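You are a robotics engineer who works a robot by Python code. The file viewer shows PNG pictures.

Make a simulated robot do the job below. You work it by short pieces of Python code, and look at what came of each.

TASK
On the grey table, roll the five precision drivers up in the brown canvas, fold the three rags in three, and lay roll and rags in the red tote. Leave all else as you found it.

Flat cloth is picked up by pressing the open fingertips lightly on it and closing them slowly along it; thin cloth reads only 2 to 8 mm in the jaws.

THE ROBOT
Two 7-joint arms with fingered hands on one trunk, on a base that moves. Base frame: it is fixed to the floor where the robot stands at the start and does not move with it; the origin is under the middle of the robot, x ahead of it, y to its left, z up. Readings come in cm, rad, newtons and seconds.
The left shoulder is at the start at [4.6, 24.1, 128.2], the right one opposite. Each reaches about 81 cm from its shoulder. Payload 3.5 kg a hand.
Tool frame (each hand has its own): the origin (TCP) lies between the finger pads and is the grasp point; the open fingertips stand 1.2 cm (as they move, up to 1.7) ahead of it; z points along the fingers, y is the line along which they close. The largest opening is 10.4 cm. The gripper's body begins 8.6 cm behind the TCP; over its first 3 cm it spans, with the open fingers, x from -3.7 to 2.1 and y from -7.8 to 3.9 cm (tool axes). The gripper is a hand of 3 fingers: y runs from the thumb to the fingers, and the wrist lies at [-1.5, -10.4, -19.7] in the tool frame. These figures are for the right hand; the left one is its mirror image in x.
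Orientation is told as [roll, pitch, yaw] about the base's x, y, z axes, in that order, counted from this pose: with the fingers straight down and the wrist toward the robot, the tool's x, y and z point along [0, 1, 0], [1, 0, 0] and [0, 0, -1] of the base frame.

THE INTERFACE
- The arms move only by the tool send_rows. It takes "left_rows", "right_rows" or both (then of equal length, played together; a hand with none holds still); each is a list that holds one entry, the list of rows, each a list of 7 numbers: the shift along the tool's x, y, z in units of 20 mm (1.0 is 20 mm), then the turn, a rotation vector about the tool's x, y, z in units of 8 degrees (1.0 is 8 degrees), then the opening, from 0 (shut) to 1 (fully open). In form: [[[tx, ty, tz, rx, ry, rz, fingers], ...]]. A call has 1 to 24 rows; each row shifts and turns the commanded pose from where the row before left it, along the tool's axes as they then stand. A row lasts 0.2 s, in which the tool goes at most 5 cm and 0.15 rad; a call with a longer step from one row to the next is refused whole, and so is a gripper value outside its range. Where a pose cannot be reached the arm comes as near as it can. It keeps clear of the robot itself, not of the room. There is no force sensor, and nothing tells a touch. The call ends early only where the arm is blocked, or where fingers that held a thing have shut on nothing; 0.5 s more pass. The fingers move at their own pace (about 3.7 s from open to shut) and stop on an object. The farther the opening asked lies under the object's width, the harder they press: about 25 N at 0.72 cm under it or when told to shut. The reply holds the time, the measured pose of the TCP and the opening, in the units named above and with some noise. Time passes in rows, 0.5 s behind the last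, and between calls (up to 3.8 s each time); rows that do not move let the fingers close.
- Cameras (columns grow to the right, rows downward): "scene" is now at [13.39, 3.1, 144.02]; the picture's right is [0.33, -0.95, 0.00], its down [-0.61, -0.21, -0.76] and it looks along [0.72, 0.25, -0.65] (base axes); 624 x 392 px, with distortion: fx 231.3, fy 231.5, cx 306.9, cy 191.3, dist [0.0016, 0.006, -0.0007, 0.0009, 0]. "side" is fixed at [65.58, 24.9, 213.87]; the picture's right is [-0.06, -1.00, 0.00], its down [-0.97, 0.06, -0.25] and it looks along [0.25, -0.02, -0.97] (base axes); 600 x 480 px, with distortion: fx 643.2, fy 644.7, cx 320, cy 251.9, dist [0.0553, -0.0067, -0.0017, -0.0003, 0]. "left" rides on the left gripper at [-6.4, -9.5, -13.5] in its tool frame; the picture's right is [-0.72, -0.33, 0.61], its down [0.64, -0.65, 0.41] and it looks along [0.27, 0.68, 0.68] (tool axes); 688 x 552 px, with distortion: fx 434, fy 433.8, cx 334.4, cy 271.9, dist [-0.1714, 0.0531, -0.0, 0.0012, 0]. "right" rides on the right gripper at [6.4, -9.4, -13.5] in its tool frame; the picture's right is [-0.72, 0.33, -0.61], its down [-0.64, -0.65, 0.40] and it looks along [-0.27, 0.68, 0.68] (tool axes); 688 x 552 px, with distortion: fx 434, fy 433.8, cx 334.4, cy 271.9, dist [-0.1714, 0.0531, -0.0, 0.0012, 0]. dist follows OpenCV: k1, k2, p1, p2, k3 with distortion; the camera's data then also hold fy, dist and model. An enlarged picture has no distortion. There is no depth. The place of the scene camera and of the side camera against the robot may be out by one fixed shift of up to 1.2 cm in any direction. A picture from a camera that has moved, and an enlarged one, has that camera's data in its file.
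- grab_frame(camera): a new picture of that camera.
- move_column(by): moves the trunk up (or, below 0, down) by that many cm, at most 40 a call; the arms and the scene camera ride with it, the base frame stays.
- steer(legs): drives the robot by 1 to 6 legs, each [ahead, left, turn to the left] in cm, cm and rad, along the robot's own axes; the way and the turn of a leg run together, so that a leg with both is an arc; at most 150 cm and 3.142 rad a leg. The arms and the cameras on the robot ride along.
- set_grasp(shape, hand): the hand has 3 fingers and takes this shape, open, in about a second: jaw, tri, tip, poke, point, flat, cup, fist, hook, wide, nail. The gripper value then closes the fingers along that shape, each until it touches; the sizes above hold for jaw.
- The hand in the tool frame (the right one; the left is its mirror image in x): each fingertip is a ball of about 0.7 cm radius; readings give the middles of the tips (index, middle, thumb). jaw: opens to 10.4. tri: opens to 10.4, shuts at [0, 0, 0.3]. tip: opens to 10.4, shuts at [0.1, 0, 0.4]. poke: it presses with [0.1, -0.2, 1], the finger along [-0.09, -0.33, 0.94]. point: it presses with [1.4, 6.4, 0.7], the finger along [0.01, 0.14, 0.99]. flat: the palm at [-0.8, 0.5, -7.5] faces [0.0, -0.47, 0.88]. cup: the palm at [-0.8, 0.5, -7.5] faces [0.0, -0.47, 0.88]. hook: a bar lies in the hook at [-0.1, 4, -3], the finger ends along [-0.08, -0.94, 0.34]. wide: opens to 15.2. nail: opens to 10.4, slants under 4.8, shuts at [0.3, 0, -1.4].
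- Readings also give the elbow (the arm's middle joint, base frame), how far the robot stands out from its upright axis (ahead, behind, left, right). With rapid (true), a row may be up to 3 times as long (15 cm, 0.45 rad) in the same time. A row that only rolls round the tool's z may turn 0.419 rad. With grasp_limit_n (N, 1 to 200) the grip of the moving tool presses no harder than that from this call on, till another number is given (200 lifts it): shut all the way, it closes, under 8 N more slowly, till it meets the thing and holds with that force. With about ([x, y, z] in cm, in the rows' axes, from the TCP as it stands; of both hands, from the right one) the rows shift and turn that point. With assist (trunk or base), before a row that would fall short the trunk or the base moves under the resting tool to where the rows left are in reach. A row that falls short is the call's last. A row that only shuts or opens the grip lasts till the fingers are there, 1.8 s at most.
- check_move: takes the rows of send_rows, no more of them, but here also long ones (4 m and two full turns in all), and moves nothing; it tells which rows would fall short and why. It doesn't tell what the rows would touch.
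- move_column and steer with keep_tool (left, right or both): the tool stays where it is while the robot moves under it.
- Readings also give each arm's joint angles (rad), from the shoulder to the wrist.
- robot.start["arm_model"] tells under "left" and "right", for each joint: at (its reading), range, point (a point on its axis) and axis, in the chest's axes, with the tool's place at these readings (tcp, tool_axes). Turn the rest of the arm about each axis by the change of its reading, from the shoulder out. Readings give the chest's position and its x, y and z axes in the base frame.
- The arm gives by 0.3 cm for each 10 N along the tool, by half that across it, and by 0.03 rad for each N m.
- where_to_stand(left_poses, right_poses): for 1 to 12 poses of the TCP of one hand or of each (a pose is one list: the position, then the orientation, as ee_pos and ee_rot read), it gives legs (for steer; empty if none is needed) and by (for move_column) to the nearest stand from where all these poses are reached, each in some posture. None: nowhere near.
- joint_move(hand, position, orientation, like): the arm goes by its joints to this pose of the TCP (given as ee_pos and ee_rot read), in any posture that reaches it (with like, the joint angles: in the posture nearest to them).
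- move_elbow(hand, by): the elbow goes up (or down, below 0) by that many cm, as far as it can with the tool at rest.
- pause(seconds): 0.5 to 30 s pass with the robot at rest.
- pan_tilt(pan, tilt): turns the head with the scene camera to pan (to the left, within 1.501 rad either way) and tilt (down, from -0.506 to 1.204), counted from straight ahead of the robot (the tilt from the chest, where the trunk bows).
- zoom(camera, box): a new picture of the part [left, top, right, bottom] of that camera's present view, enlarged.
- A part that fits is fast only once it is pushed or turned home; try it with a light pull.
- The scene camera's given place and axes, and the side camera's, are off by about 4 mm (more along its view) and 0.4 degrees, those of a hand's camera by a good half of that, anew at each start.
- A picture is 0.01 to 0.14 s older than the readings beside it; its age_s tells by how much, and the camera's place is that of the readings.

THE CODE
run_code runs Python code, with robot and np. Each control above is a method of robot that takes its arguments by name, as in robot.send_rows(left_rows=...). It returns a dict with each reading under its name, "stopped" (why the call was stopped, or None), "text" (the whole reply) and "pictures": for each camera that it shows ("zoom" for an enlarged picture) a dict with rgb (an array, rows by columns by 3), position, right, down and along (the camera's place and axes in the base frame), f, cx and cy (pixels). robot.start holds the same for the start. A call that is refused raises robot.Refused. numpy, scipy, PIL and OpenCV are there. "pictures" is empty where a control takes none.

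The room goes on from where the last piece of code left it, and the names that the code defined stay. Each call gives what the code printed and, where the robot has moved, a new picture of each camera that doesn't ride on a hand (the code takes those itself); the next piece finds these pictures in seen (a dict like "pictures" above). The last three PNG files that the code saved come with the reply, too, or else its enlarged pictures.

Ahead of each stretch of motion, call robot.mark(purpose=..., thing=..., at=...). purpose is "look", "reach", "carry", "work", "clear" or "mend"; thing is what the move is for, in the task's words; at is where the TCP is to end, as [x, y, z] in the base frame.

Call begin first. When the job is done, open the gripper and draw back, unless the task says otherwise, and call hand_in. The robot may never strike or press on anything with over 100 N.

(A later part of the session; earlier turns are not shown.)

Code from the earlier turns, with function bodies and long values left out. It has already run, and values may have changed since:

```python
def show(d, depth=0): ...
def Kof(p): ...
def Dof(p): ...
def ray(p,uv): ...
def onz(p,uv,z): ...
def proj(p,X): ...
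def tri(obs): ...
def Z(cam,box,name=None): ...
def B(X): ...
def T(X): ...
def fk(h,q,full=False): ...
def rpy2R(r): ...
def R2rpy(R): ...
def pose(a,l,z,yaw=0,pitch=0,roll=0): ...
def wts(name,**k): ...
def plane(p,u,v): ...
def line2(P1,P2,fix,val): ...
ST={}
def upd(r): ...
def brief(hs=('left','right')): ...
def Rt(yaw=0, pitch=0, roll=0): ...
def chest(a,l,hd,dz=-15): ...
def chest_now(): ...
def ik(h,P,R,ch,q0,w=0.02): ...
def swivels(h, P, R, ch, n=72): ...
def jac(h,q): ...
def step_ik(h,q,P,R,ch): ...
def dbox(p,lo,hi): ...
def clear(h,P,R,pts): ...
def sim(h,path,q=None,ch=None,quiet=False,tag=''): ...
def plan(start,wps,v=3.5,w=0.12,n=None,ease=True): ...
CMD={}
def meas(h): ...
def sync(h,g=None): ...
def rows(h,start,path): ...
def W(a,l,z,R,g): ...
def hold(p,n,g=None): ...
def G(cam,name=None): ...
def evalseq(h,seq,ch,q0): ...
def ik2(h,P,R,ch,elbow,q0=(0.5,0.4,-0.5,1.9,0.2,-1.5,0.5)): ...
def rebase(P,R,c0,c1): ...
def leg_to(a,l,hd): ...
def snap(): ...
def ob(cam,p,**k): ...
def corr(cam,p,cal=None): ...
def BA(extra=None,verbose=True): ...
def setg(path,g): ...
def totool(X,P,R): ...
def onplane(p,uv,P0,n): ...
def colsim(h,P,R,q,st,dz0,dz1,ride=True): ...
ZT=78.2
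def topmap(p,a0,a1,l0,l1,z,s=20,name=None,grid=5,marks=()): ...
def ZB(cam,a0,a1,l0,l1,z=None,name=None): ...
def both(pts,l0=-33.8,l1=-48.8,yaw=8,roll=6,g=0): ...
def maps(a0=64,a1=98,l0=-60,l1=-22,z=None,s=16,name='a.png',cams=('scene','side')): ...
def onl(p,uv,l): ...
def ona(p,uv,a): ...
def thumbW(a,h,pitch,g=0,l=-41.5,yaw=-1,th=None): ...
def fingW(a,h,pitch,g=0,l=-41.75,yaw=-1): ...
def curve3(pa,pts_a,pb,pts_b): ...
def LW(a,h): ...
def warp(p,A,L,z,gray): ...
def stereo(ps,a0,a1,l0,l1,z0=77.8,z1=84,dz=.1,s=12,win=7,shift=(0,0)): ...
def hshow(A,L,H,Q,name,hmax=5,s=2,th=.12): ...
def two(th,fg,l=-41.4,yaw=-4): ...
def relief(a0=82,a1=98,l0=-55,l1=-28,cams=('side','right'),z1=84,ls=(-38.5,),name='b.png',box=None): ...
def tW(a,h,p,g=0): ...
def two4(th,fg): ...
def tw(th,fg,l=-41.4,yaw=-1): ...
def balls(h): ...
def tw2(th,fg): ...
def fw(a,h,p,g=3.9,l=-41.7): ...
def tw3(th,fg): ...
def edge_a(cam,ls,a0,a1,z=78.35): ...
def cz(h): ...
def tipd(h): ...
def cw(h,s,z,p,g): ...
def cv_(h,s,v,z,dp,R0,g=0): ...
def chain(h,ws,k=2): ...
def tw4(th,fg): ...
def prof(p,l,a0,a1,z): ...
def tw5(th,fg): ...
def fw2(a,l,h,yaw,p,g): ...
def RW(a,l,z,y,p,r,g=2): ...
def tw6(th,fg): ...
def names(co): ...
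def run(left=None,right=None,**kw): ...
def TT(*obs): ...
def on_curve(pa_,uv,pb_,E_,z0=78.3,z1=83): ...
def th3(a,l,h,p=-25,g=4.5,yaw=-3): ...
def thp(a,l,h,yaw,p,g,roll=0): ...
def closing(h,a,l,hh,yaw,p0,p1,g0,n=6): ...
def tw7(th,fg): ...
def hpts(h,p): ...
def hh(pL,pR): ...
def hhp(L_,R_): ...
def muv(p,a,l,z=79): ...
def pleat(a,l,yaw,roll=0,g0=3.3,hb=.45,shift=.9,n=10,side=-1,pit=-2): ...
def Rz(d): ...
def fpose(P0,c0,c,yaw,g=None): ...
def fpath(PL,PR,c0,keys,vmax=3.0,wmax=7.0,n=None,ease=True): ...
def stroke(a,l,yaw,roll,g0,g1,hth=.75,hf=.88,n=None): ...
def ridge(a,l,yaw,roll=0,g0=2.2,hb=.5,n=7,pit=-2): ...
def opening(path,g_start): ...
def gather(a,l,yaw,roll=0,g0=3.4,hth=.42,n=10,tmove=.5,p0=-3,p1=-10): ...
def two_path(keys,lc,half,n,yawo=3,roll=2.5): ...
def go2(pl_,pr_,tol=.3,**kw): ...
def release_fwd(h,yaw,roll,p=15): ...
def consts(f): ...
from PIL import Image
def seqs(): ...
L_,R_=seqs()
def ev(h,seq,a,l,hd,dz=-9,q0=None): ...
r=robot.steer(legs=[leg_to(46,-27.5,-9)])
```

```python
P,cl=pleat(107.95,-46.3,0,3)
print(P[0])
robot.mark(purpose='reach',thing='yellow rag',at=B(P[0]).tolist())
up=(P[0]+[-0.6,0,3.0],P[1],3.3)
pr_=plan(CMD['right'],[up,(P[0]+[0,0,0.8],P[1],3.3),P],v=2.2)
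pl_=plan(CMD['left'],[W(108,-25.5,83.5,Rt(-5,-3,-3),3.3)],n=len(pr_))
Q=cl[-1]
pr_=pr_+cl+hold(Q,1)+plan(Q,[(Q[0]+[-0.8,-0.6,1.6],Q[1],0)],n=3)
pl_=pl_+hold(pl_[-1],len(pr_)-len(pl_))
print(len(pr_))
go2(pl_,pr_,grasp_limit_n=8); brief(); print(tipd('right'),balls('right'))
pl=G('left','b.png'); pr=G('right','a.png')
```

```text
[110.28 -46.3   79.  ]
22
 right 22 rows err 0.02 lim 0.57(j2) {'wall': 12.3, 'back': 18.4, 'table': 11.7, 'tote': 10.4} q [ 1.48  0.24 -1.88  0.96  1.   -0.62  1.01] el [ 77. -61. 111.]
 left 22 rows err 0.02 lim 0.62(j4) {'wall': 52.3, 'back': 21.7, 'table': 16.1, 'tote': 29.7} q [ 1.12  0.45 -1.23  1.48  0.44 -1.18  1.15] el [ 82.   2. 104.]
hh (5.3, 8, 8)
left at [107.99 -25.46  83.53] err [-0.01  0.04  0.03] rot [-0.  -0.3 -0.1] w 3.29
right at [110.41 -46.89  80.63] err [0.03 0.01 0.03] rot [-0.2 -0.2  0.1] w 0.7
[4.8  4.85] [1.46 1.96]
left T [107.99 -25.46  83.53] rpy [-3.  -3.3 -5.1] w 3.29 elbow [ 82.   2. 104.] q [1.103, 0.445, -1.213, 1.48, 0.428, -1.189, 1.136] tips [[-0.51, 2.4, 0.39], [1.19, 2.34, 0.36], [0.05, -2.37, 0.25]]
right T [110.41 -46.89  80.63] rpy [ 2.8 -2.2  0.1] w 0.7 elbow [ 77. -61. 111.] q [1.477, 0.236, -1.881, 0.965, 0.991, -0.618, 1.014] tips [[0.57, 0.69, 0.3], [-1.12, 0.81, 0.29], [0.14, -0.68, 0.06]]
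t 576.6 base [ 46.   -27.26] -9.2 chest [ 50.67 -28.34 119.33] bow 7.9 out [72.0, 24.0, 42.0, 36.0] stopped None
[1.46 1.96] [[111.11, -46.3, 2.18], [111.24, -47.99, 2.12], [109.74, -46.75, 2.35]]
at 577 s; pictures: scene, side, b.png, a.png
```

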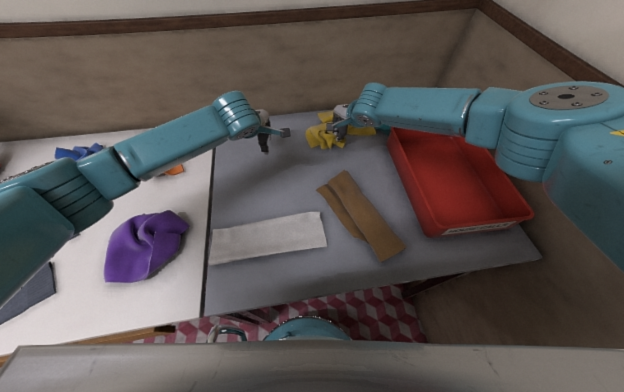

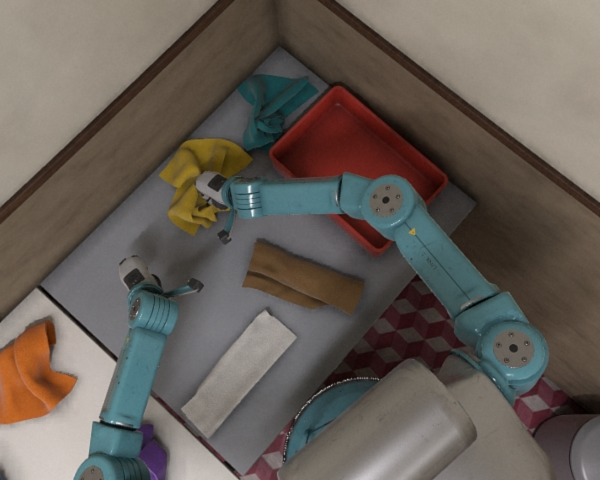

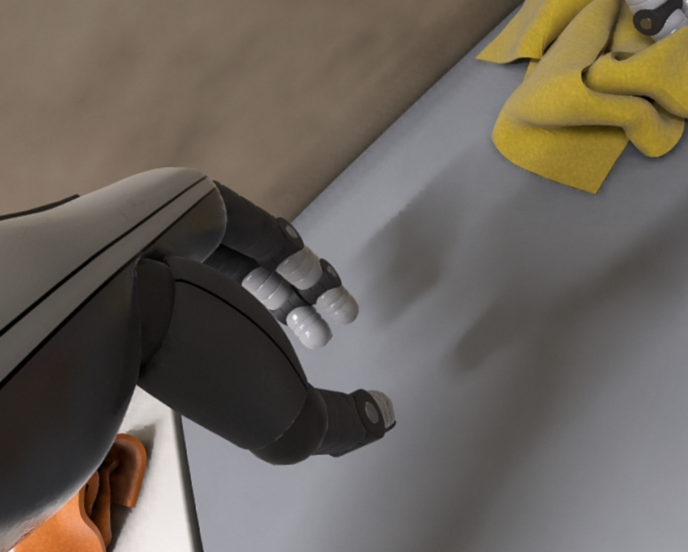

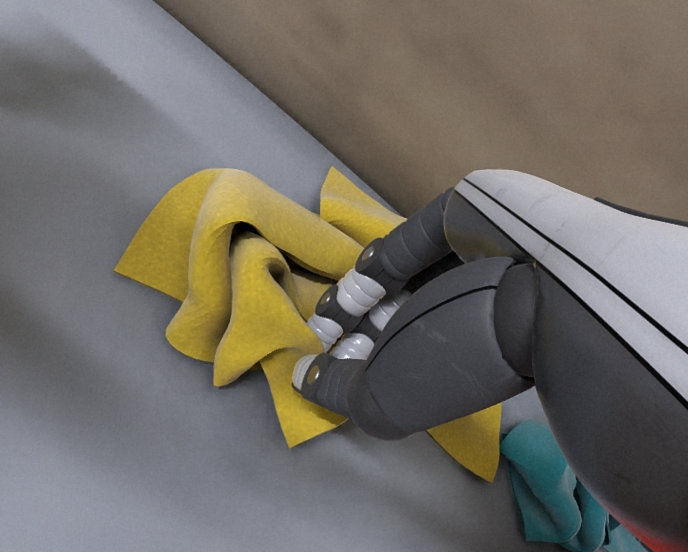

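```python
robot.mark(purpose='work',thing='yellow rag',at=B([104,-53.5,80.6]).tolist())
pr_=plan(CMD['right'],[W(104,-53.5,80.8,Rt(3,-2,2),0)],v=2.2)
pl_=plan(CMD['left'],[W(110.5,-32,83.5,Rt(-3,-3,-3),3.3)],n=len(pr_))
go2(pl_,pr_); brief(); print(tipd('right'))
pl=G('left','b.png'); pr=G('right','a.png')
maps(96,128,-64,-26,s=20,name='m.png')
```

```text
right 6 rows err 0.02 lim 0.65(j3) {'wall': 8.5, 'back': 19.9, 'table': 13.4, 'tote': 7.3} q [ 1.52  0.57 -1.92  1.39  0.81 -0.63  1.13] el [ 72. -70. 113.]
 left 6 rows err 0.01 lim 0.59(j2) {'wall': 45.5, 'back': 19.3, 'table': 16.1, 'tote': 23.4} q [ 1.17  0.19 -1.23  1.16  0.41 -1.16  1.14] el [ 83.  -6. 105.]
hh (6.8, 8, 8)
left at [110.51 -31.95  83.53] err [0.01 0.05 0.03] rot [ 0.   0.1 -0.2] w 3.29
right at [104.03 -53.47  80.91] err [0.03 0.03 0.11] rot [0.1 0.  0. ] w 0.7
[4.8  4.85] [1.46 1.96]
left T [110.51 -31.95  83.53] rpy [-3.  -2.9 -3.2] w 3.29 elbow [ 83.  -6. 105.] q [1.182, 0.192, -1.236, 1.155, 0.419, -1.152, 1.136] tips [[-0.51, 2.4, 0.39], [1.19, 2.34, 0.36], [0.05, -2.37, 0.25]]
right T [104.03 -53.47  80.91] rpy [ 2.1 -2.   3. ] w 0.7 elbow [ 72. -70. 113.] q [1.513, 0.565, -1.913, 1.386, 0.815, -0.628, 1.122] tips [[0.57, 0.69, 0.3], [-1.12, 0.81, 0.29], [0.14, -0.68, 0.06]]
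t 578.5 base [ 45.99 -27.25] -9.2 chest [ 50.66 -28.31 119.37] bow 7.9 out [70.0, 24.0, 35.0, 45.0] stopped None
[1.46 1.96]
at 578 s; pictures: scene, side, b.png, a.png, m.png
```

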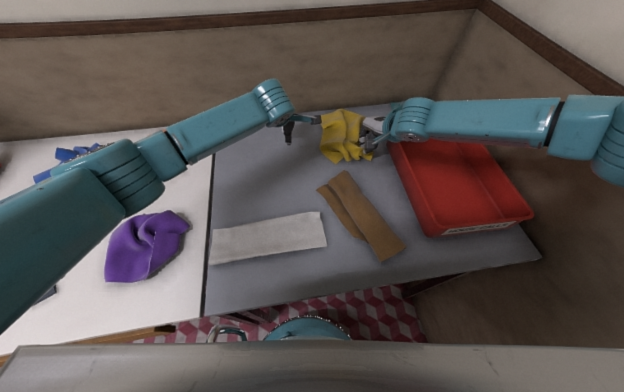

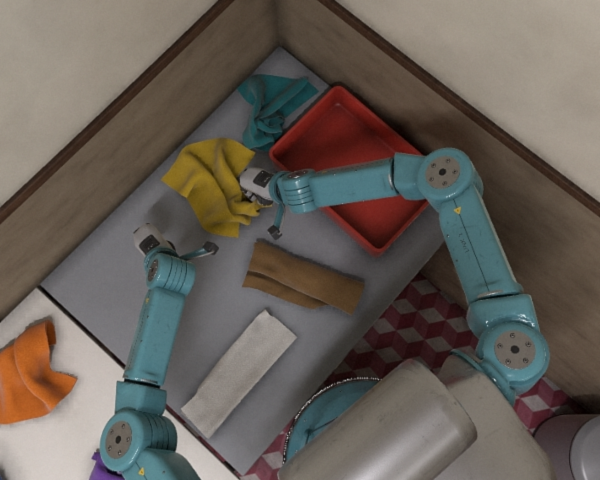

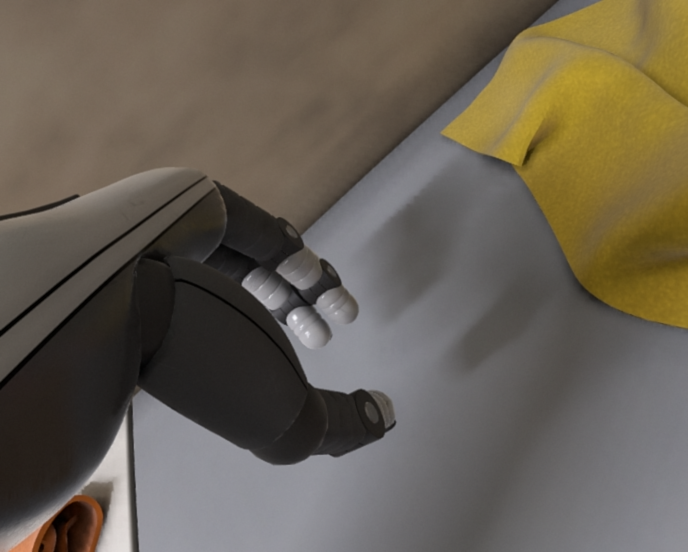

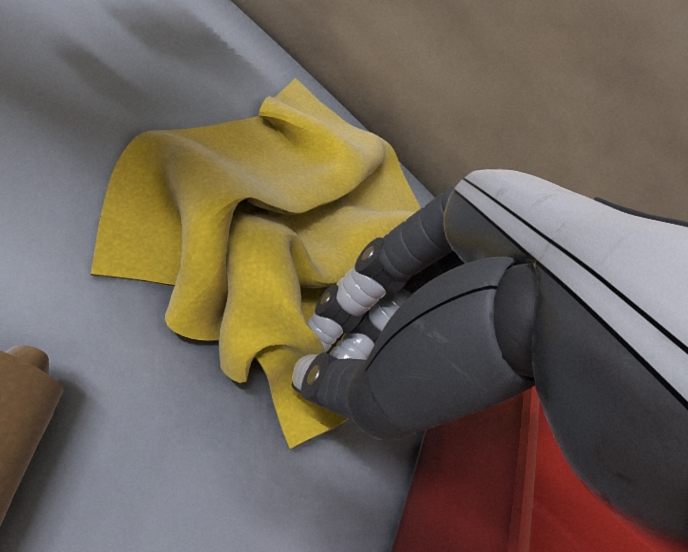

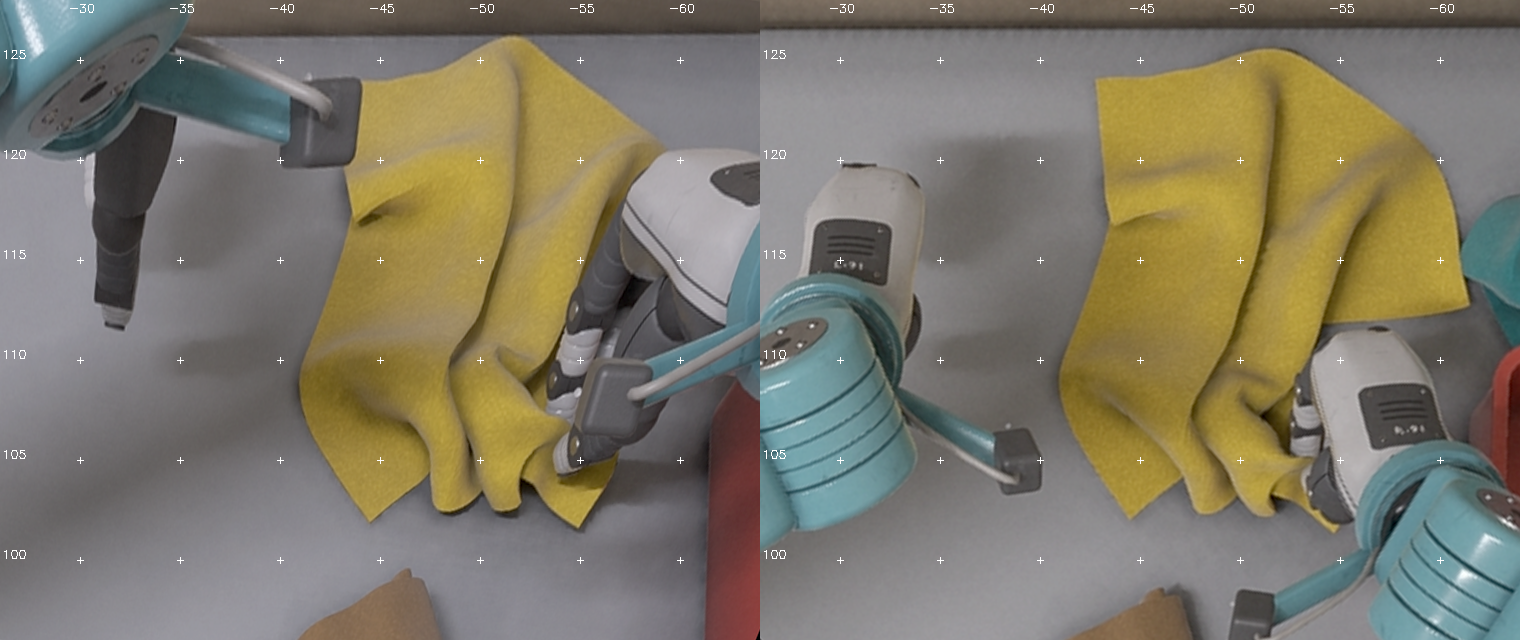

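```python
Z('right',[0,320,110,410],'a.png')
for yl,rl in [(25,-5),(10,-5),(-60,0)]:
    PL=W(104.8,-43.8,79,Rt(yl,-2,rl),3.3)
    for (a,l,z,yr,rr) in [(104,-53.5,80.8,3,2),(104,-55,86,10,8),(104,-55,89,10,8),(104,-56,86,20,12),(104,-54,82,25,15)]:
        print(yl,(a,l,z,yr,rr),hh(PL,W(a,l,z,Rt(yr,-2,rr),0)))
for yl in (25,10,-60):
    print(yl,ev('left',[CMD['left'],W(104.8,-43.8,82,Rt(yl,-2,-5),3.3),W(104.8,-43.8,79,Rt(yl,-2,-5),3.3)],46,-27.25,-9.2))
```

```text
25 (104, -53.5, 80.8, 3, 2) (-3.4, 7, 8)
25 (104, -55, 86, 10, 8) (-0.5, 7, 8)
25 (104, -55, 89, 10, 8) (0.8, 8, 3)
25 (104, -56, 86, 20, 12) (2.2, 8, 4)
25 (104, -54, 82, 25, 15) (1.9, 8, 5)
10 (104, -53.5, 80.8, 3, 2) (-1.2, 7, 8)
10 (104, -55, 86, 10, 8) (2.4, 7, 8)
10 (104, -55, 89, 10, 8) (3.5, 7, 8)
10 (104, -56, 86, 20, 12) (5.0, 8, 4)
10 (104, -54, 82, 25, 15) (2.4, 8, 8)
-60 (104, -53.5, 80.8, 3, 2) (2.8, 1, 1)
-60 (104, -55, 86, 10, 8) (5.3, 1, 0)
-60 (104, -55, 89, 10, 8) (6.0, 2, 0)
-60 (104, -56, 86, 20, 12) (6.1, 1, 0)
-60 (104, -54, 82, 25, 15) (3.2, 1, 1)
25 ([0.2, 0.8], {'wall': 29.9, 'back': 20.9, 'table': 11.7, 'tote': 8.3})
10 ([0.0, 0.0], {'wall': 32.0, 'back': 21.3, 'table': 11.7, 'tote': 9.8})
-60 ([0.0, 0.0], {'wall': 44.8, 'back': 18.6, 'table': 11.7, 'tote': 21.2})
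at 578 s; pictures: a.png
```

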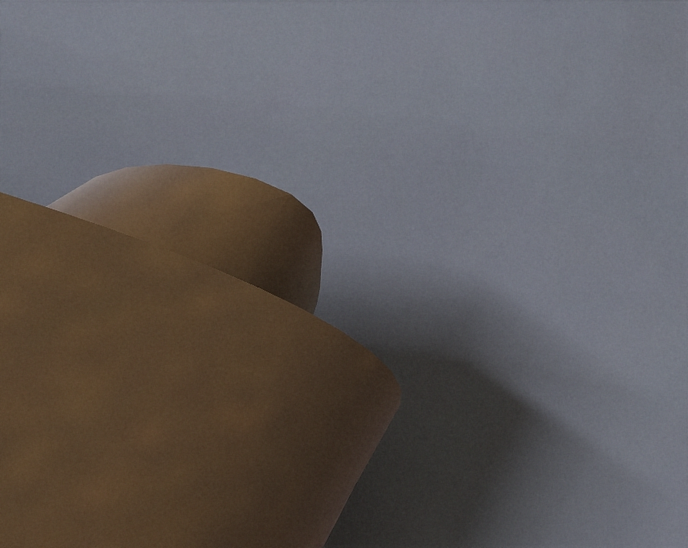

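```python
robot.mark(purpose='work',thing='yellow rag',at=B([104,-55.5,87]).tolist())
pr_=plan(CMD['right'],[W(104.3,-55.5,87,Rt(14,-2,9),0)],v=2.0,n=6)
pl_=plan(CMD['left'],[W(106.5,-38,83.5,Rt(8,-3,-4),3.3)],n=len(pr_))
go2(pl_,pr_); brief(); print(tipd('right'))
pl=G('left','b.png'); pr=G('right','a.png')
maps(96,128,-64,-26,s=20,name='m.png')
```

```text
right 6 rows err 0.00 lim 0.59(j3) {'wall': 5.9, 'back': 24.2, 'table': 14.2, 'tote': 7.7} q [ 1.66  0.67 -1.94  1.36  1.5  -0.47  0.41] el [ 71. -73. 117.]
 left 6 rows err 0.02 lim 0.39(j2) {'wall': 37.8, 'back': 19.7, 'table': 16.1, 'tote': 17.0} q [ 1.16 -0.01 -1.26  1.1   0.27 -1.35  1.41] el [ 82. -12. 104.]
hh (6.1, 8, 8)
left at [106.5  -38.01  83.5 ] err [ 0.   -0.01  0.  ] rot [0.1 0.  0.1] w 3.29
right at [104.19 -55.53  87.01] err [-0.11 -0.03  0.01] rot [0.1 0.  0. ] w 0.7
[4.8  4.85] [1.46 1.96]
left T [106.5  -38.01  83.5 ] rpy [-3.9 -3.   8.1] w 3.29 elbow [ 82. -12. 104.] q [1.155, -0.01, -1.241, 1.094, 0.264, -1.356, 1.401] tips [[-0.51, 2.4, 0.39], [1.19, 2.34, 0.36], [0.05, -2.37, 0.25]]
right T [104.19 -55.53  87.01] rpy [ 9.1 -2.  14. ] w 0.7 elbow [ 71. -73. 117.] q [1.66, 0.675, -1.951, 1.361, 1.508, -0.471, 0.41] tips [[0.57, 0.69, 0.3], [-1.12, 0.81, 0.29], [0.14, -0.68, 0.06]]
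t 580.7 base [ 46.   -27.26] -9.2 chest [ 50.66 -28.34 119.35] bow 7.9 out [68.0, 24.0, 30.0, 48.0] stopped None
[1.46 1.96]
at 581 s; pictures: scene, side, b.png, a.png, m.png
```

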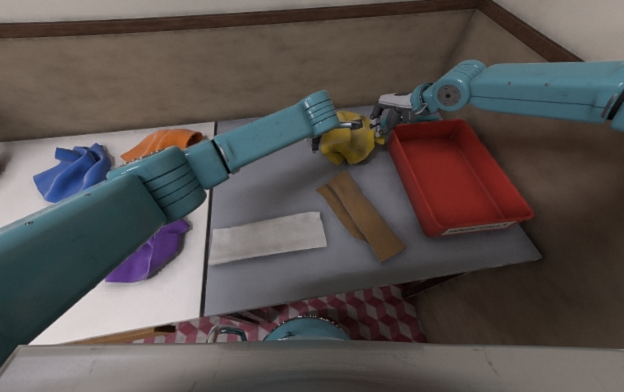

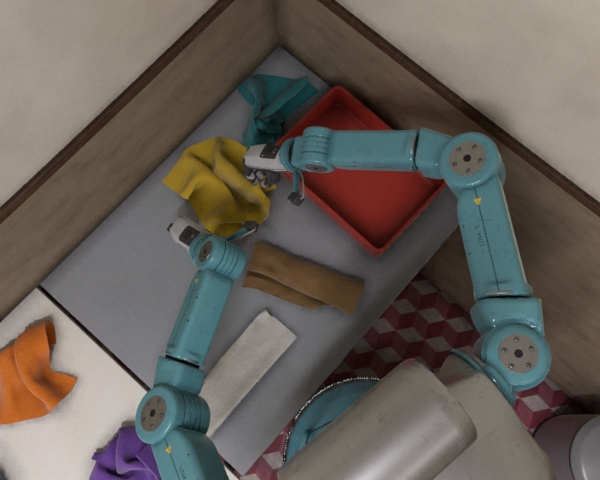

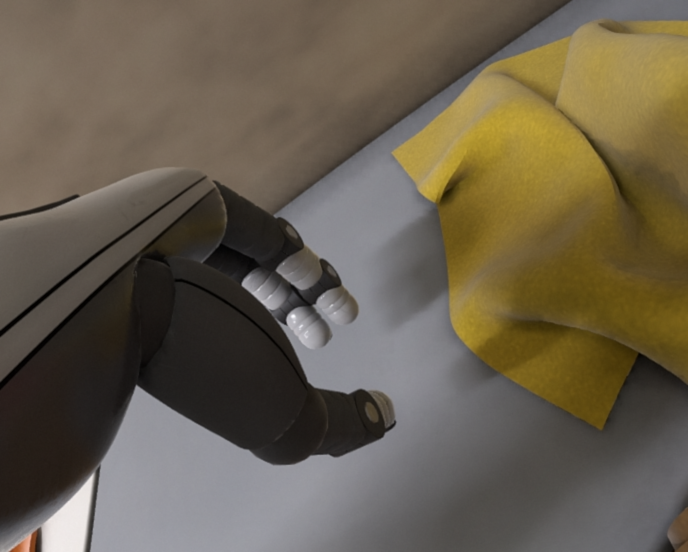

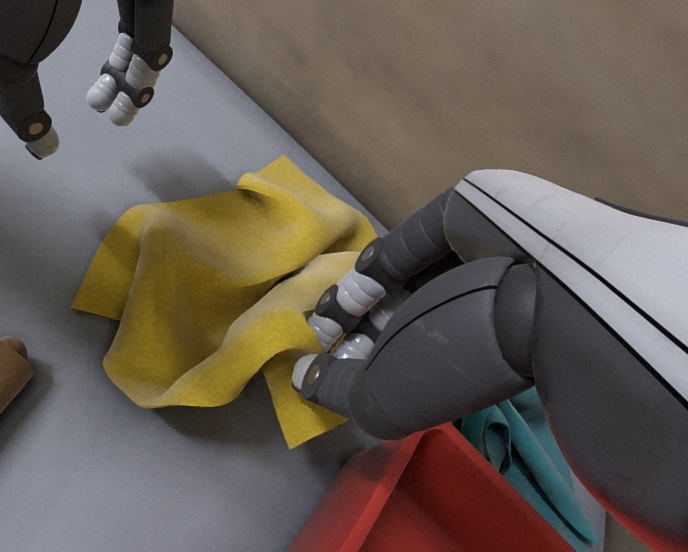

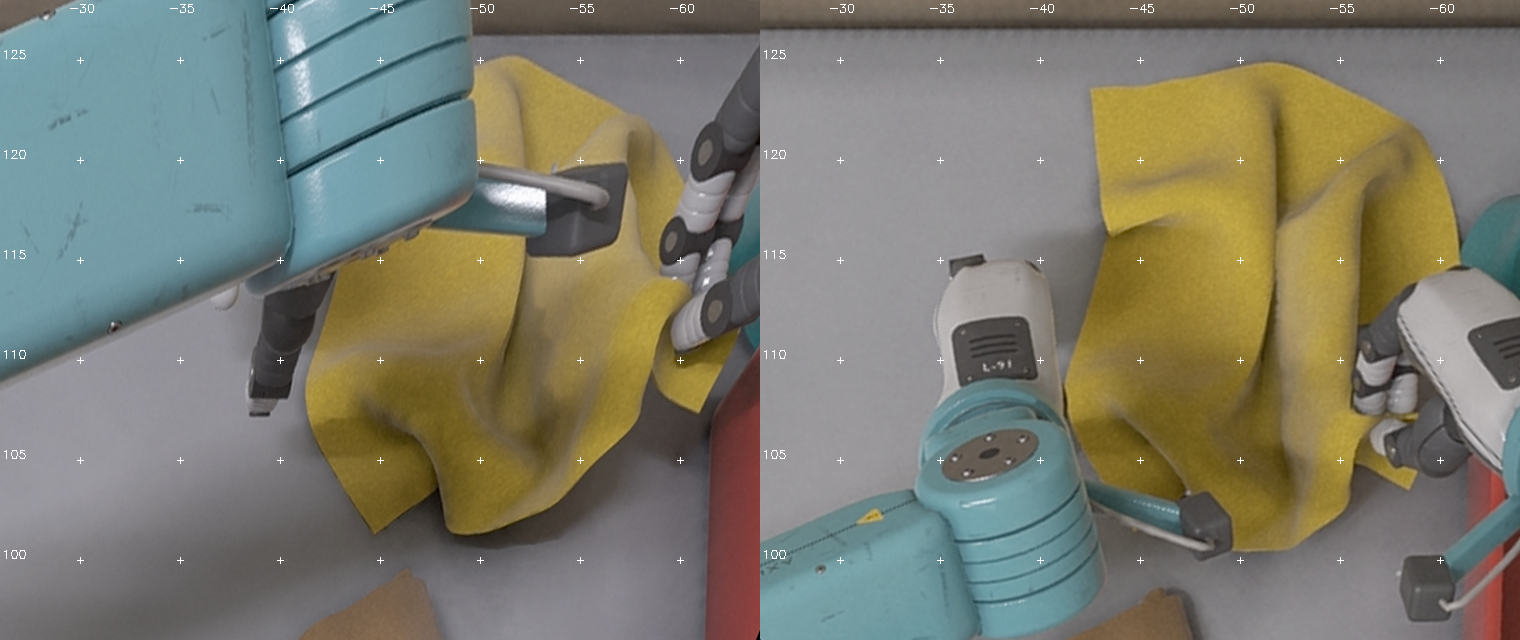

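```python
pl=G('left'); pr=G('right')
print('C',TT((pl,(603,431)),(pr,(72,308))))
for uv in [(603,431),(530,390),(470,352),(456,335),(637,355)]:
    print(uv,np.round(T(onz(pl,uv,ZT+0.2)),1))
for uv in [(72,308),(120,320),(100,250),(120,218)]:
    print(uv,np.round(T(onz(pr,uv,ZT+0.2)),1))
P,clL=pleat(102.6,-45.5,24,-4)
print(P[0], hh(P,CMD['right']), hh(clL[-1],CMD['right']))
import cv2
def drawpts(p,pts,name,box=None,sc=2):
    im=np.ascontiguousarray(p['rgb'].copy())
    im=cv2.resize(im,None,fx=sc,fy=sc,interpolation=cv2.INTER_CUBIC)
    for X in pts:
        u,v=muv(p,X[0],X[1],X[2])
        cv2.circle(im,(int(u*sc),int(v*sc)),5,(255,0,0),2)
    if box: im=im[box[1]*sc:box[3]*sc,box[0]*sc:box[2]*sc]
    Image.fromarray(im).save(name)
def tips_of(h,P):
    s=1 if h=='right' else -1
    y=P[2]/2+0.7
    return [P[0]+P[1]@np.array(t) for t in ([0.6*s,y,0.4],[-1.15*s,y,0.37],[0,-y-0.05,0.25])]
tp=[np.r_[t[:2],ZT+0.2] for t in tips_of('left',P)]
print(np.round(tp,1))
drawpts(pl,tp,'a.png',box=[380,200,688,480],sc=3)
drawpts(pr,tp,'b.png',box=[40,150,320,440],sc=3)
```

```text
C [101.13 -45.06   0.39]
(603, 431) [101.1 -45.   78.4]
(530, 390) [103.8 -43.3  78.4]
(470, 352) [106.7 -41.7  78.4]
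(456, 335) [107.9 -41.4  78.4]
(637, 355) [103.1 -47.6  78.4]
(72, 308) [101.3 -45.   78.4]
(120, 320) [102.8 -47.   78.4]
(100, 250) [104.7 -42.9  78.4]
(120, 218) [107.2 -41.6  78.4]
[104.73 -44.55  79.  ] (0.4, 8, 4) (0.5, 8, 4)
[[107.1 -44.2  78.4]
 [106.4 -42.6  78.4]
 [102.6 -45.5  78.4]]
at 581 s; pictures: a.png, b.png
```

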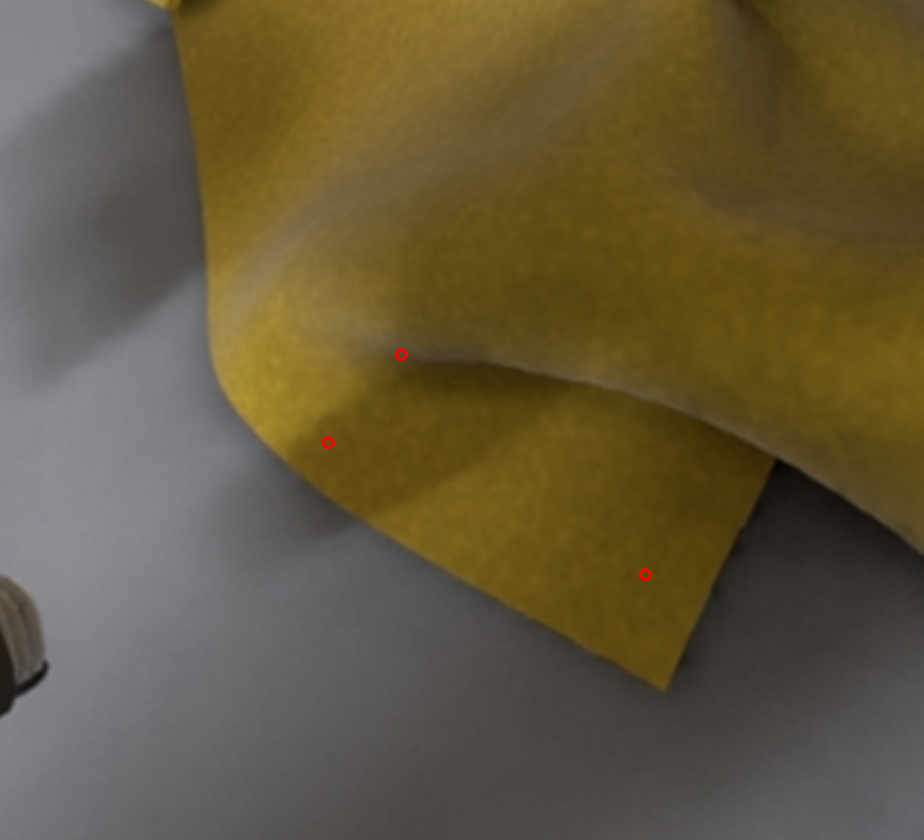

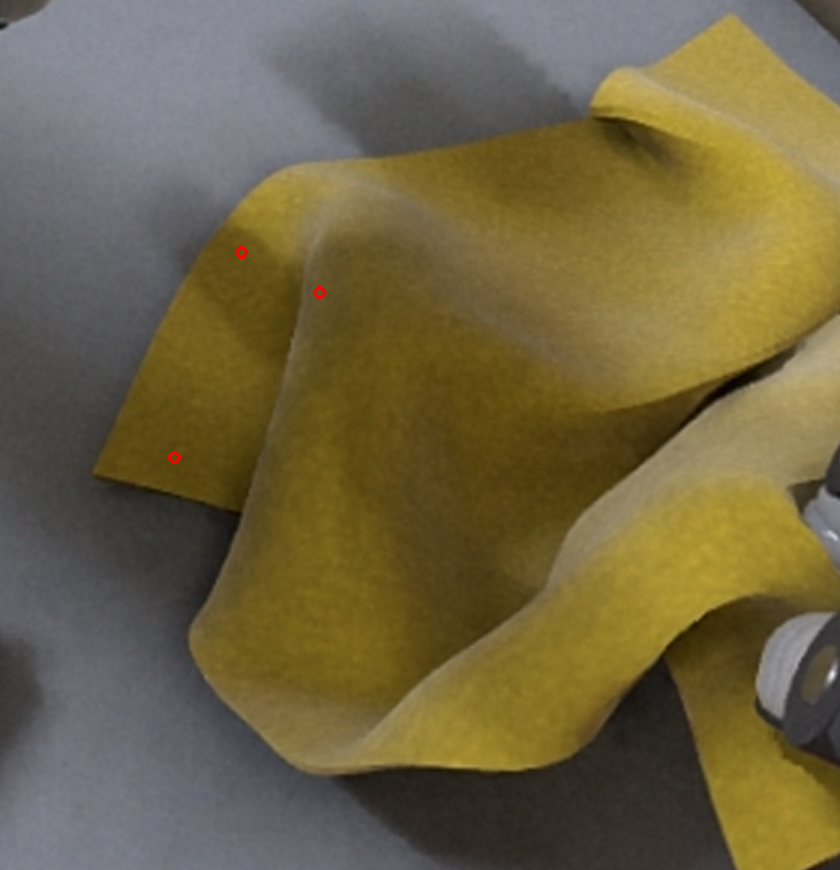

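```python
P,cl=pleat(102.3,-45.25,21,-3.5)
robot.mark(purpose='reach',thing='yellow rag',at=B(P[0]).tolist())
pl_=plan(CMD['left'],[(P[0]+[0.1,0.9,2.6],P[1],3.3),(P[0]+[0,0.1,0.8],P[1],3.3),P],v=1.8)
Q=cl[-1]
pl_=pl_+cl+hold(Q,1)+plan(Q,[(Q[0]+[0,1.2,1.6],Q[1],0)],n=3)
pr_=hold(CMD['right'],len(pl_))
print(len(pl_))
go2(pl_,pr_,grasp_limit_n=8); brief(); print(tipd('left'),balls('left'))
pl=G('left','b.png'); pr=G('right','a.png')
```

```text
21
 right 21 rows err 0.00 lim 0.62(j3) {'wall': 5.9, 'back': 24.2, 'table': 19.4, 'tote': 12.4} q [ 1.66  0.67 -1.95  1.36  1.51 -0.47  0.41] el [ 71. -73. 117.]
 left 21 rows err 1.08 lim 0.03(j2) {'wall': 29.5, 'back': 24.0, 'table': 11.7, 'tote': 7.8} q [ 1.29 -0.37 -1.57  0.49  0.53 -1.23  1.68] el [ 79. -22. 108.]
hh (0.8, 7, 8)
NOT RUN
left T [106.5  -38.01  83.5 ] rpy [-3.9 -3.   8.1] w 3.29 elbow [ 82. -12. 104.] q [1.155, -0.01, -1.241, 1.094, 0.264, -1.356, 1.401] tips [[-0.51, 2.4, 0.39], [1.19, 2.34, 0.36], [0.05, -2.37, 0.25]]
right T [104.19 -55.53  87.01] rpy [ 9.1 -2.  14. ] w 0.7 elbow [ 71. -73. 117.] q [1.66, 0.675, -1.951, 1.361, 1.508, -0.471, 0.41] tips [[0.57, 0.69, 0.3], [-1.12, 0.81, 0.29], [0.14, -0.68, 0.06]]
t 580.7 base [ 46.   -27.26] -9.2 chest [ 50.66 -28.34 119.35] bow 7.9 out [68.0, 24.0, 30.0, 48.0] stopped None
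[4.8  4.85] [[108.97, -38.2, 5.07], [108.68, -36.53, 4.98], [104.17, -38.31, 4.92]]
at 581 s; pictures: b.png, a.png
```

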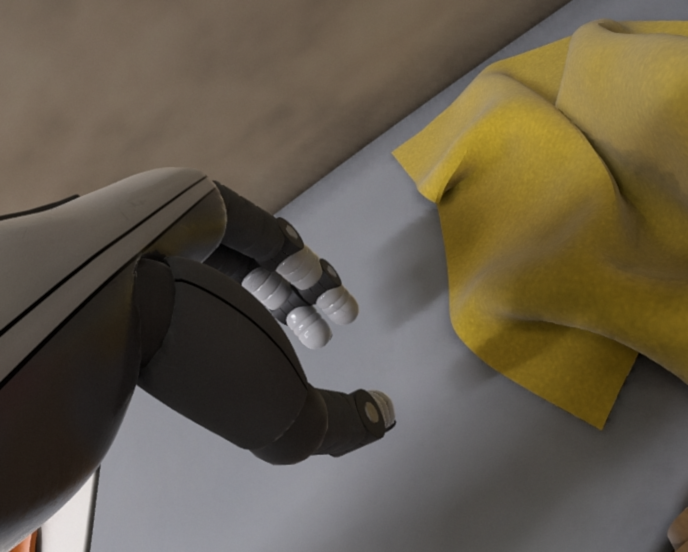

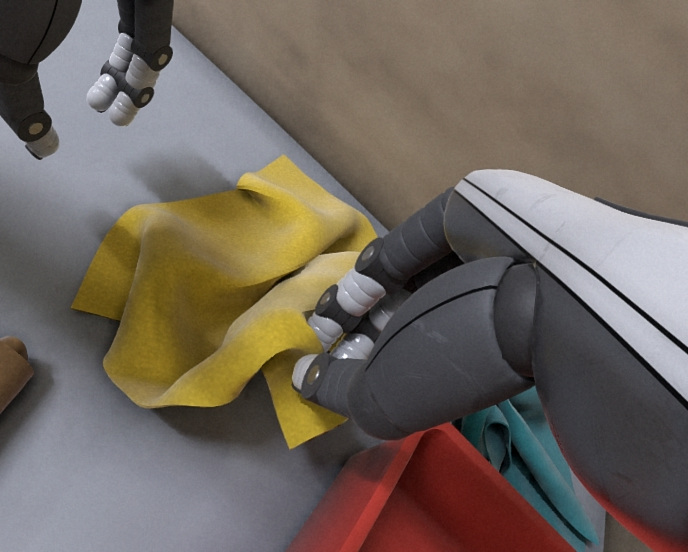

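```python
def mkL(yaw,roll,a=102.35,l=-45.2):
    P,cl=pleat(a,l,yaw,roll)
    pl_=plan(CMD['left'],[(P[0]+[0.1,0.9,2.6],P[1],3.3),(P[0]+[0,0.1,0.8],P[1],3.3),P],v=1.8)
    Q=cl[-1]
    return P,pl_+cl+hold(Q,1)+plan(Q,[(Q[0]+[0,1.2,1.6],Q[1],0)],n=3)
for yaw,roll in [(18,-3.5),(15,-3.5),(15,-5),(12,-3.5),(18,-6)]:
    P,pl_=mkL(yaw,roll); print(yaw,roll); sim('left',pl_)
    c=robot.check_move(left_rows=[rows('left',CMD['left'],pl_)]) if not isinstance(rows('left',CMD['left'],pl_)[0][0],(list,np.ndarray)) else robot.check_move(left_rows=rows('left',CMD['left'],pl_))
    print(c['text'][:200])
```

```text
18 -3.5
 left 21 rows err 0.83 lim 0.03(j2) {'wall': 29.8, 'back': 24.0, 'table': 11.7, 'tote': 8.1} q [ 1.29 -0.34 -1.57  0.54  0.52 -1.21  1.64] el [ 79. -22. 108.]
left hand would fall short: row 7 (row 7: joint 2 at its end (1 is at the shoulder); short by 0.8 cm and 0.0 rad; another posture of the arm reaches the last pose; with assist the robot looks for a pl
15 -3.5
 left 21 rows err 0.59 lim 0.03(j2) {'wall': 30.1, 'back': 24.0, 'table': 11.7, 'tote': 8.3} q [ 1.29 -0.31 -1.56  0.59  0.52 -1.2   1.61] el [ 80. -21. 108.]
every row is in reach
left fingertips at the last pose, as now bent (base frame): [[106.8, 45.8, 80.3], [105.3, 46.6, 80.2], [103.8, 42.0, 80.2]]
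15 -5
 left 21 rows err 0.33 lim 0.04(j2) {'wall': 30.4, 'back': 24.0, 'table': 11.7, 'tote': 8.6} q [ 1.28 -0.27 -1.56  0.66  0.51 -1.2   1.65] el [ 80. -20. 107.]
every row is in reach
left fingertips at the last pose, as now bent (base frame): [[106.8, 45.8, 80.4], [105.2, 46.6, 80.2], [103.8, 42.0, 80.2]]
12 -3.5
 left 21 rows err 0.38 lim 0.03(j2) {'wall': 30.4, 'back': 24.0, 'table': 11.7, 'tote': 8.5} q [ 1.29 -0.28 -1.57  0.64  0.52 -1.18  1.58] el [ 80. -20. 108.]
every row is in reach
left fingertips at the last pose, as now bent (base frame): [[107.0, 45.7, 80.3], [105.5, 46.5, 80.2], [103.9, 42.0, 80.2]]
18 -6
 left 21 rows err 0.30 lim 0.03(j2) {'wall': 30.4, 'back': 24.0, 'table': 11.6, 'tote': 8.6} q [ 1.28 -0.28 -1.56  0.66  0.5  -1.22  1.7 ] el [ 80. -20. 107.]
every row is in reach
left fingertips at the last pose, as now bent (base frame): [[106.5, 46.0, 80.4], [105.0, 46.7, 80.2], [103.8, 42.0, 80.2]]
at 581 s; pictures: scene, side
```

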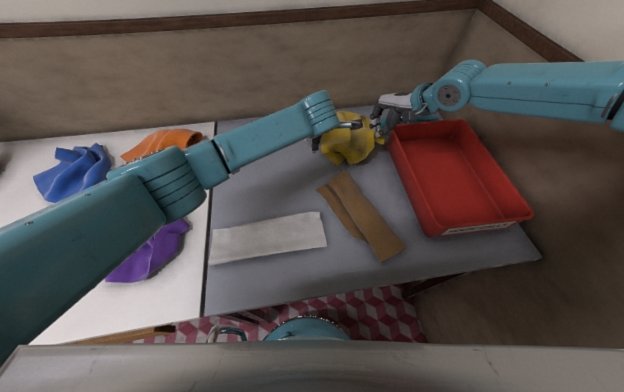

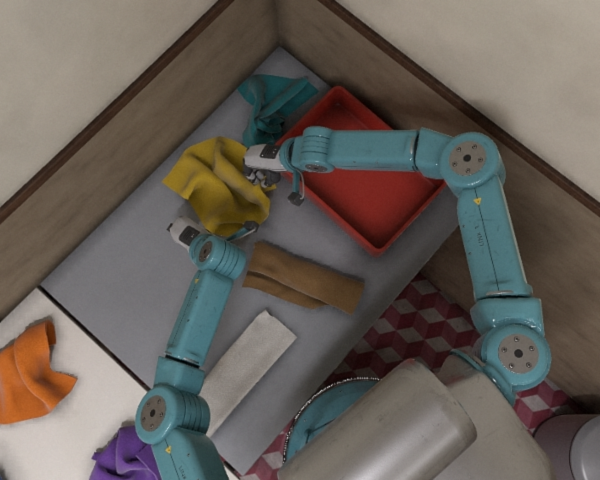

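```python
P,pl_=mkL(14,-6)
robot.mark(purpose='reach',thing='yellow rag',at=B(P[0]).tolist())
pr_=hold(CMD['right'],len(pl_))
go2(pl_,pr_,grasp_limit_n=8); brief(); print(tipd('left'),balls('left'))
pl=G('left','b.png'); pr=G('right','a.png')
```

```text
right 21 rows err 0.00 lim 0.62(j3) {'wall': 5.9, 'back': 24.2, 'table': 19.4, 'tote': 12.4} q [ 1.66  0.67 -1.95  1.36  1.51 -0.47  0.41] el [ 71. -73. 117.]
 left 21 rows err 0.02 lim 0.03(j2) {'wall': 30.8, 'back': 24.0, 'table': 11.6, 'tote': 8.9} q [ 1.24 -0.25 -1.45  0.71  0.4  -1.21  1.61] el [ 80. -19. 106.]
hh (2.5, 8, 4)
left at [105.48 -43.18  80.71] err [-0.    0.04  0.11] rot [-0.  -0.1 -0.2] w 0.93
right at [104.2  -55.54  87.  ] err [-0.1  -0.04  0.  ] rot [0.1 0.  0. ] w 0.7
[1.67 1.79] [1.46 1.96]
left T [105.48 -43.18  80.71] rpy [-6.1 -2.1 13.8] w 0.93 elbow [ 80. -19. 106.] q [1.232, -0.239, -1.442, 0.723, 0.386, -1.218, 1.607] tips [[-0.62, 0.94, 0.34], [1.01, 0.97, 0.21], [0.08, -0.55, 0.07]]
right T [104.2  -55.54  87.  ] rpy [ 9.1 -2.  14. ] w 0.7 elbow [ 71. -73. 117.] q [1.66, 0.675, -1.951, 1.36, 1.508, -0.471, 0.41] tips [[0.57, 0.69, 0.3], [-1.12, 0.81, 0.29], [0.14, -0.68, 0.06]]
t 586.6 base [ 46.   -27.26] -9.2 chest [ 50.66 -28.34 119.37] bow 7.9 out [68.0, 24.0, 30.0, 48.0] stopped None
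[1.67 1.79] [[106.56, -43.59, 2.27], [106.2, -42.0, 2.23], [104.93, -43.24, 2.41]]
at 587 s; pictures: scene, side, b.png, a.png
```

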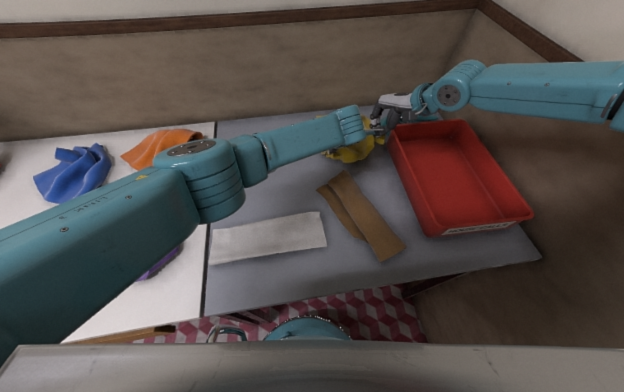

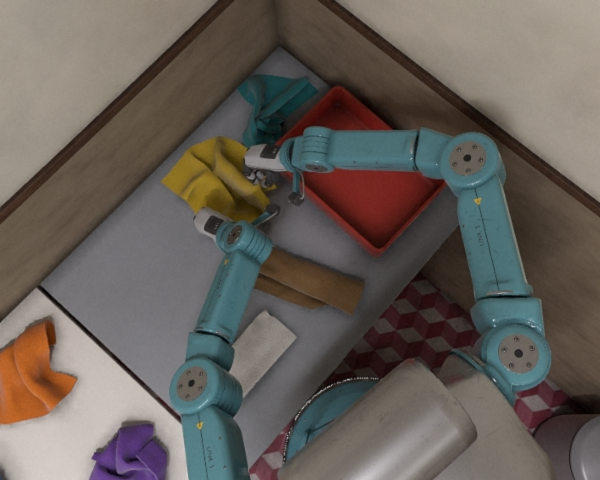

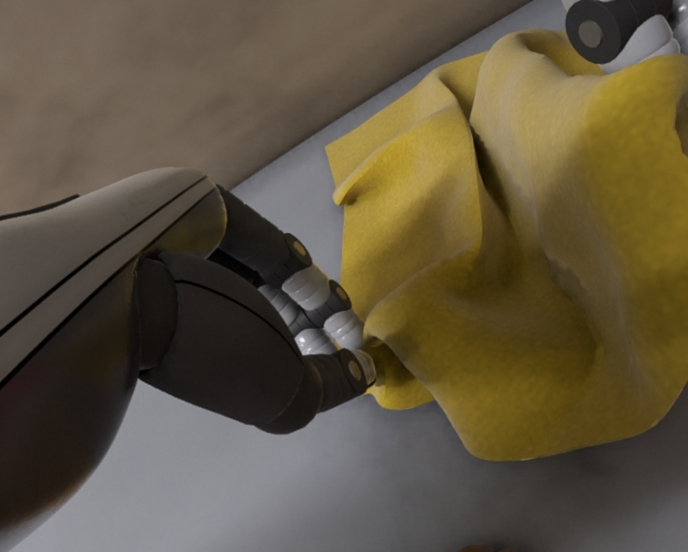

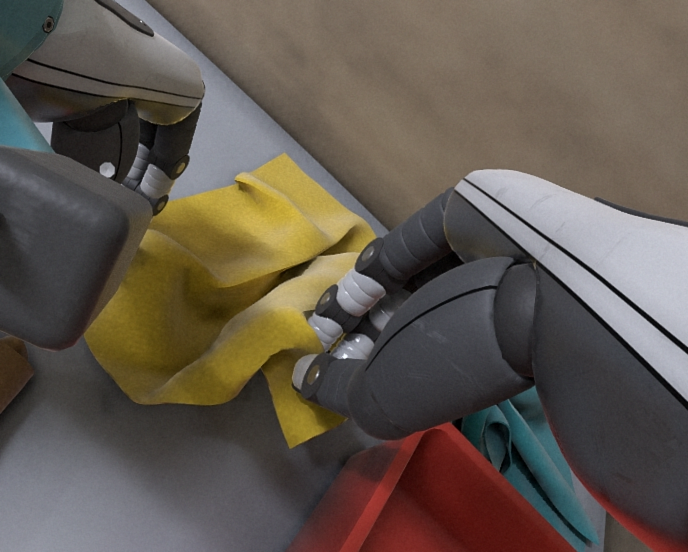

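```python
robot.mark(purpose='work',thing='yellow rag',at=B([116,-12.7,100]).tolist())
n=20
pl_=plan(CMD['left'],[W(105.5,-35,87,Rt(0,-2,-4),0),W(109,-26,95,Rt(-3,-2,-3),0),W(116,-12.7,100,Rt(-3,-2,-2.5),0)],n=n)
pr_=plan(CMD['right'],[W(105.5,-53.5,89,Rt(8,-2,6),0),W(109,-46.5,95.5,Rt(4,-2,3),0),W(116,-33.7,100,Rt(3,-2,2.5),0)],n=n)
print([round(float(np.linalg.norm(a[0]-b[0])),1) for a,b in zip(pl_,pr_)])
sim('left',pl_); sim('right',pr_); print(hhp(pl_,pr_))
```

```text
[14.1, 14.6, 15.1, 15.6, 16.2, 16.7, 17.0, 17.2, 17.4, 17.5, 17.8, 18.1, 18.4, 18.8, 19.2, 19.6, 20.0, 20.4, 20.8, 21.0]
 left 20 rows err 0.01 lim 0.22(j2) {'wall': 33.2, 'back': 13.5, 'table': 13.8, 'tote': 12.1} q [ 1.5   0.68 -1.22  1.36  0.93 -1.22  0.79] el [ 84.   8. 115.]
 right 20 rows err 0.08 lim 0.06(j2) {'wall': 6.2, 'back': 13.5, 'table': 19.9, 'tote': 12.9} q [ 1.73 -0.34 -1.75  0.2   1.54 -0.9   0.41] el [ 78. -44. 119.]
(2.9, 8, 8)
at 587 s; pictures: none, as the robot has not moved
```

```python
robot.mark(purpose='work',thing='yellow rag',at=B([114,-12.7,100]).tolist())
n=18
pl_=plan(CMD['left'],[W(105.5,-34,87,Rt(0,-2,-4),0),W(108.5,-25.5,95,Rt(-3,-5,-3),0),W(114,-12.7,100,Rt(-3,-8,-2.5),0)],n=n)
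pr_=plan(CMD['right'],[W(105.5,-53.7,89,Rt(8,-2,6),0),W(108.5,-46.5,95.5,Rt(4,-5,3),0),W(114,-33.7,100,Rt(3,-8,2.5),0)],n=n)
print([round(float(np.linalg.norm(a[0]-b[0])),1) for a,b in zip(pl_,pr_)])
go2(pl_,pr_); brief()
pl=G('left','b.png'); pr=G('right','a.png')
ZB('scene',100,126,-50,-5,z=88,name='c.png')
```

```text
[14.3, 15.0, 15.8, 16.5, 17.1, 17.6, 17.8, 17.9, 17.9, 18.0, 18.3, 18.6, 19.0, 19.4, 19.9, 20.4, 20.8, 21.0]
 right 18 rows err 0.01 lim 0.37(j2) {'wall': 6.2, 'back': 17.0, 'table': 19.9, 'tote': 12.9} q [ 1.82 -0.03 -1.86  0.91  1.22 -0.84  0.99] el [ 79. -54. 122.]
 left 18 rows err 0.02 lim 0.22(j2) {'wall': 33.3, 'back': 17.0, 'table': 13.8, 'tote': 12.2} q [ 1.47  0.78 -1.25  1.58  0.81 -1.19  0.95] el [ 82.  11. 114.]
hh (3.3, 8, 8)
left at [114.01 -12.7  100.14] err [0.01 0.   0.14] rot [-0.1  0.1  0.2] w 0.55
right at [113.87 -33.6   99.95] err [-0.13  0.1  -0.05] rot [ 0.2 -0.2  0.2] w 0.7
[1.53 1.67] [1.46 1.96]
left T [114.01 -12.7  100.14] rpy [-2.6 -7.9 -2.8] w 0.55 elbow [ 82.  11. 114.] q [1.478, 0.785, -1.26, 1.583, 0.819, -1.187, 0.958] tips [[-0.61, 0.78, 0.36], [1.01, 0.82, 0.31], [0.08, -0.55, 0.07]]
right T [113.87 -33.6   99.95] rpy [ 2.7 -8.2  3.1] w 0.7 elbow [ 79. -54. 122.] q [1.817, -0.023, -1.845, 0.934, 1.206, -0.843, 1.002] tips [[0.57, 0.69, 0.3], [-1.12, 0.81, 0.29], [0.14, -0.68, 0.06]]
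t 590.7 base [ 46.   -27.26] -9.2 chest [ 50.69 -28.34 119.27] bow 7.9 out [73.0, 24.0, 51.0, 30.0] stopped None
at 591 s; pictures: scene, side, b.png, a.png, c.png
```

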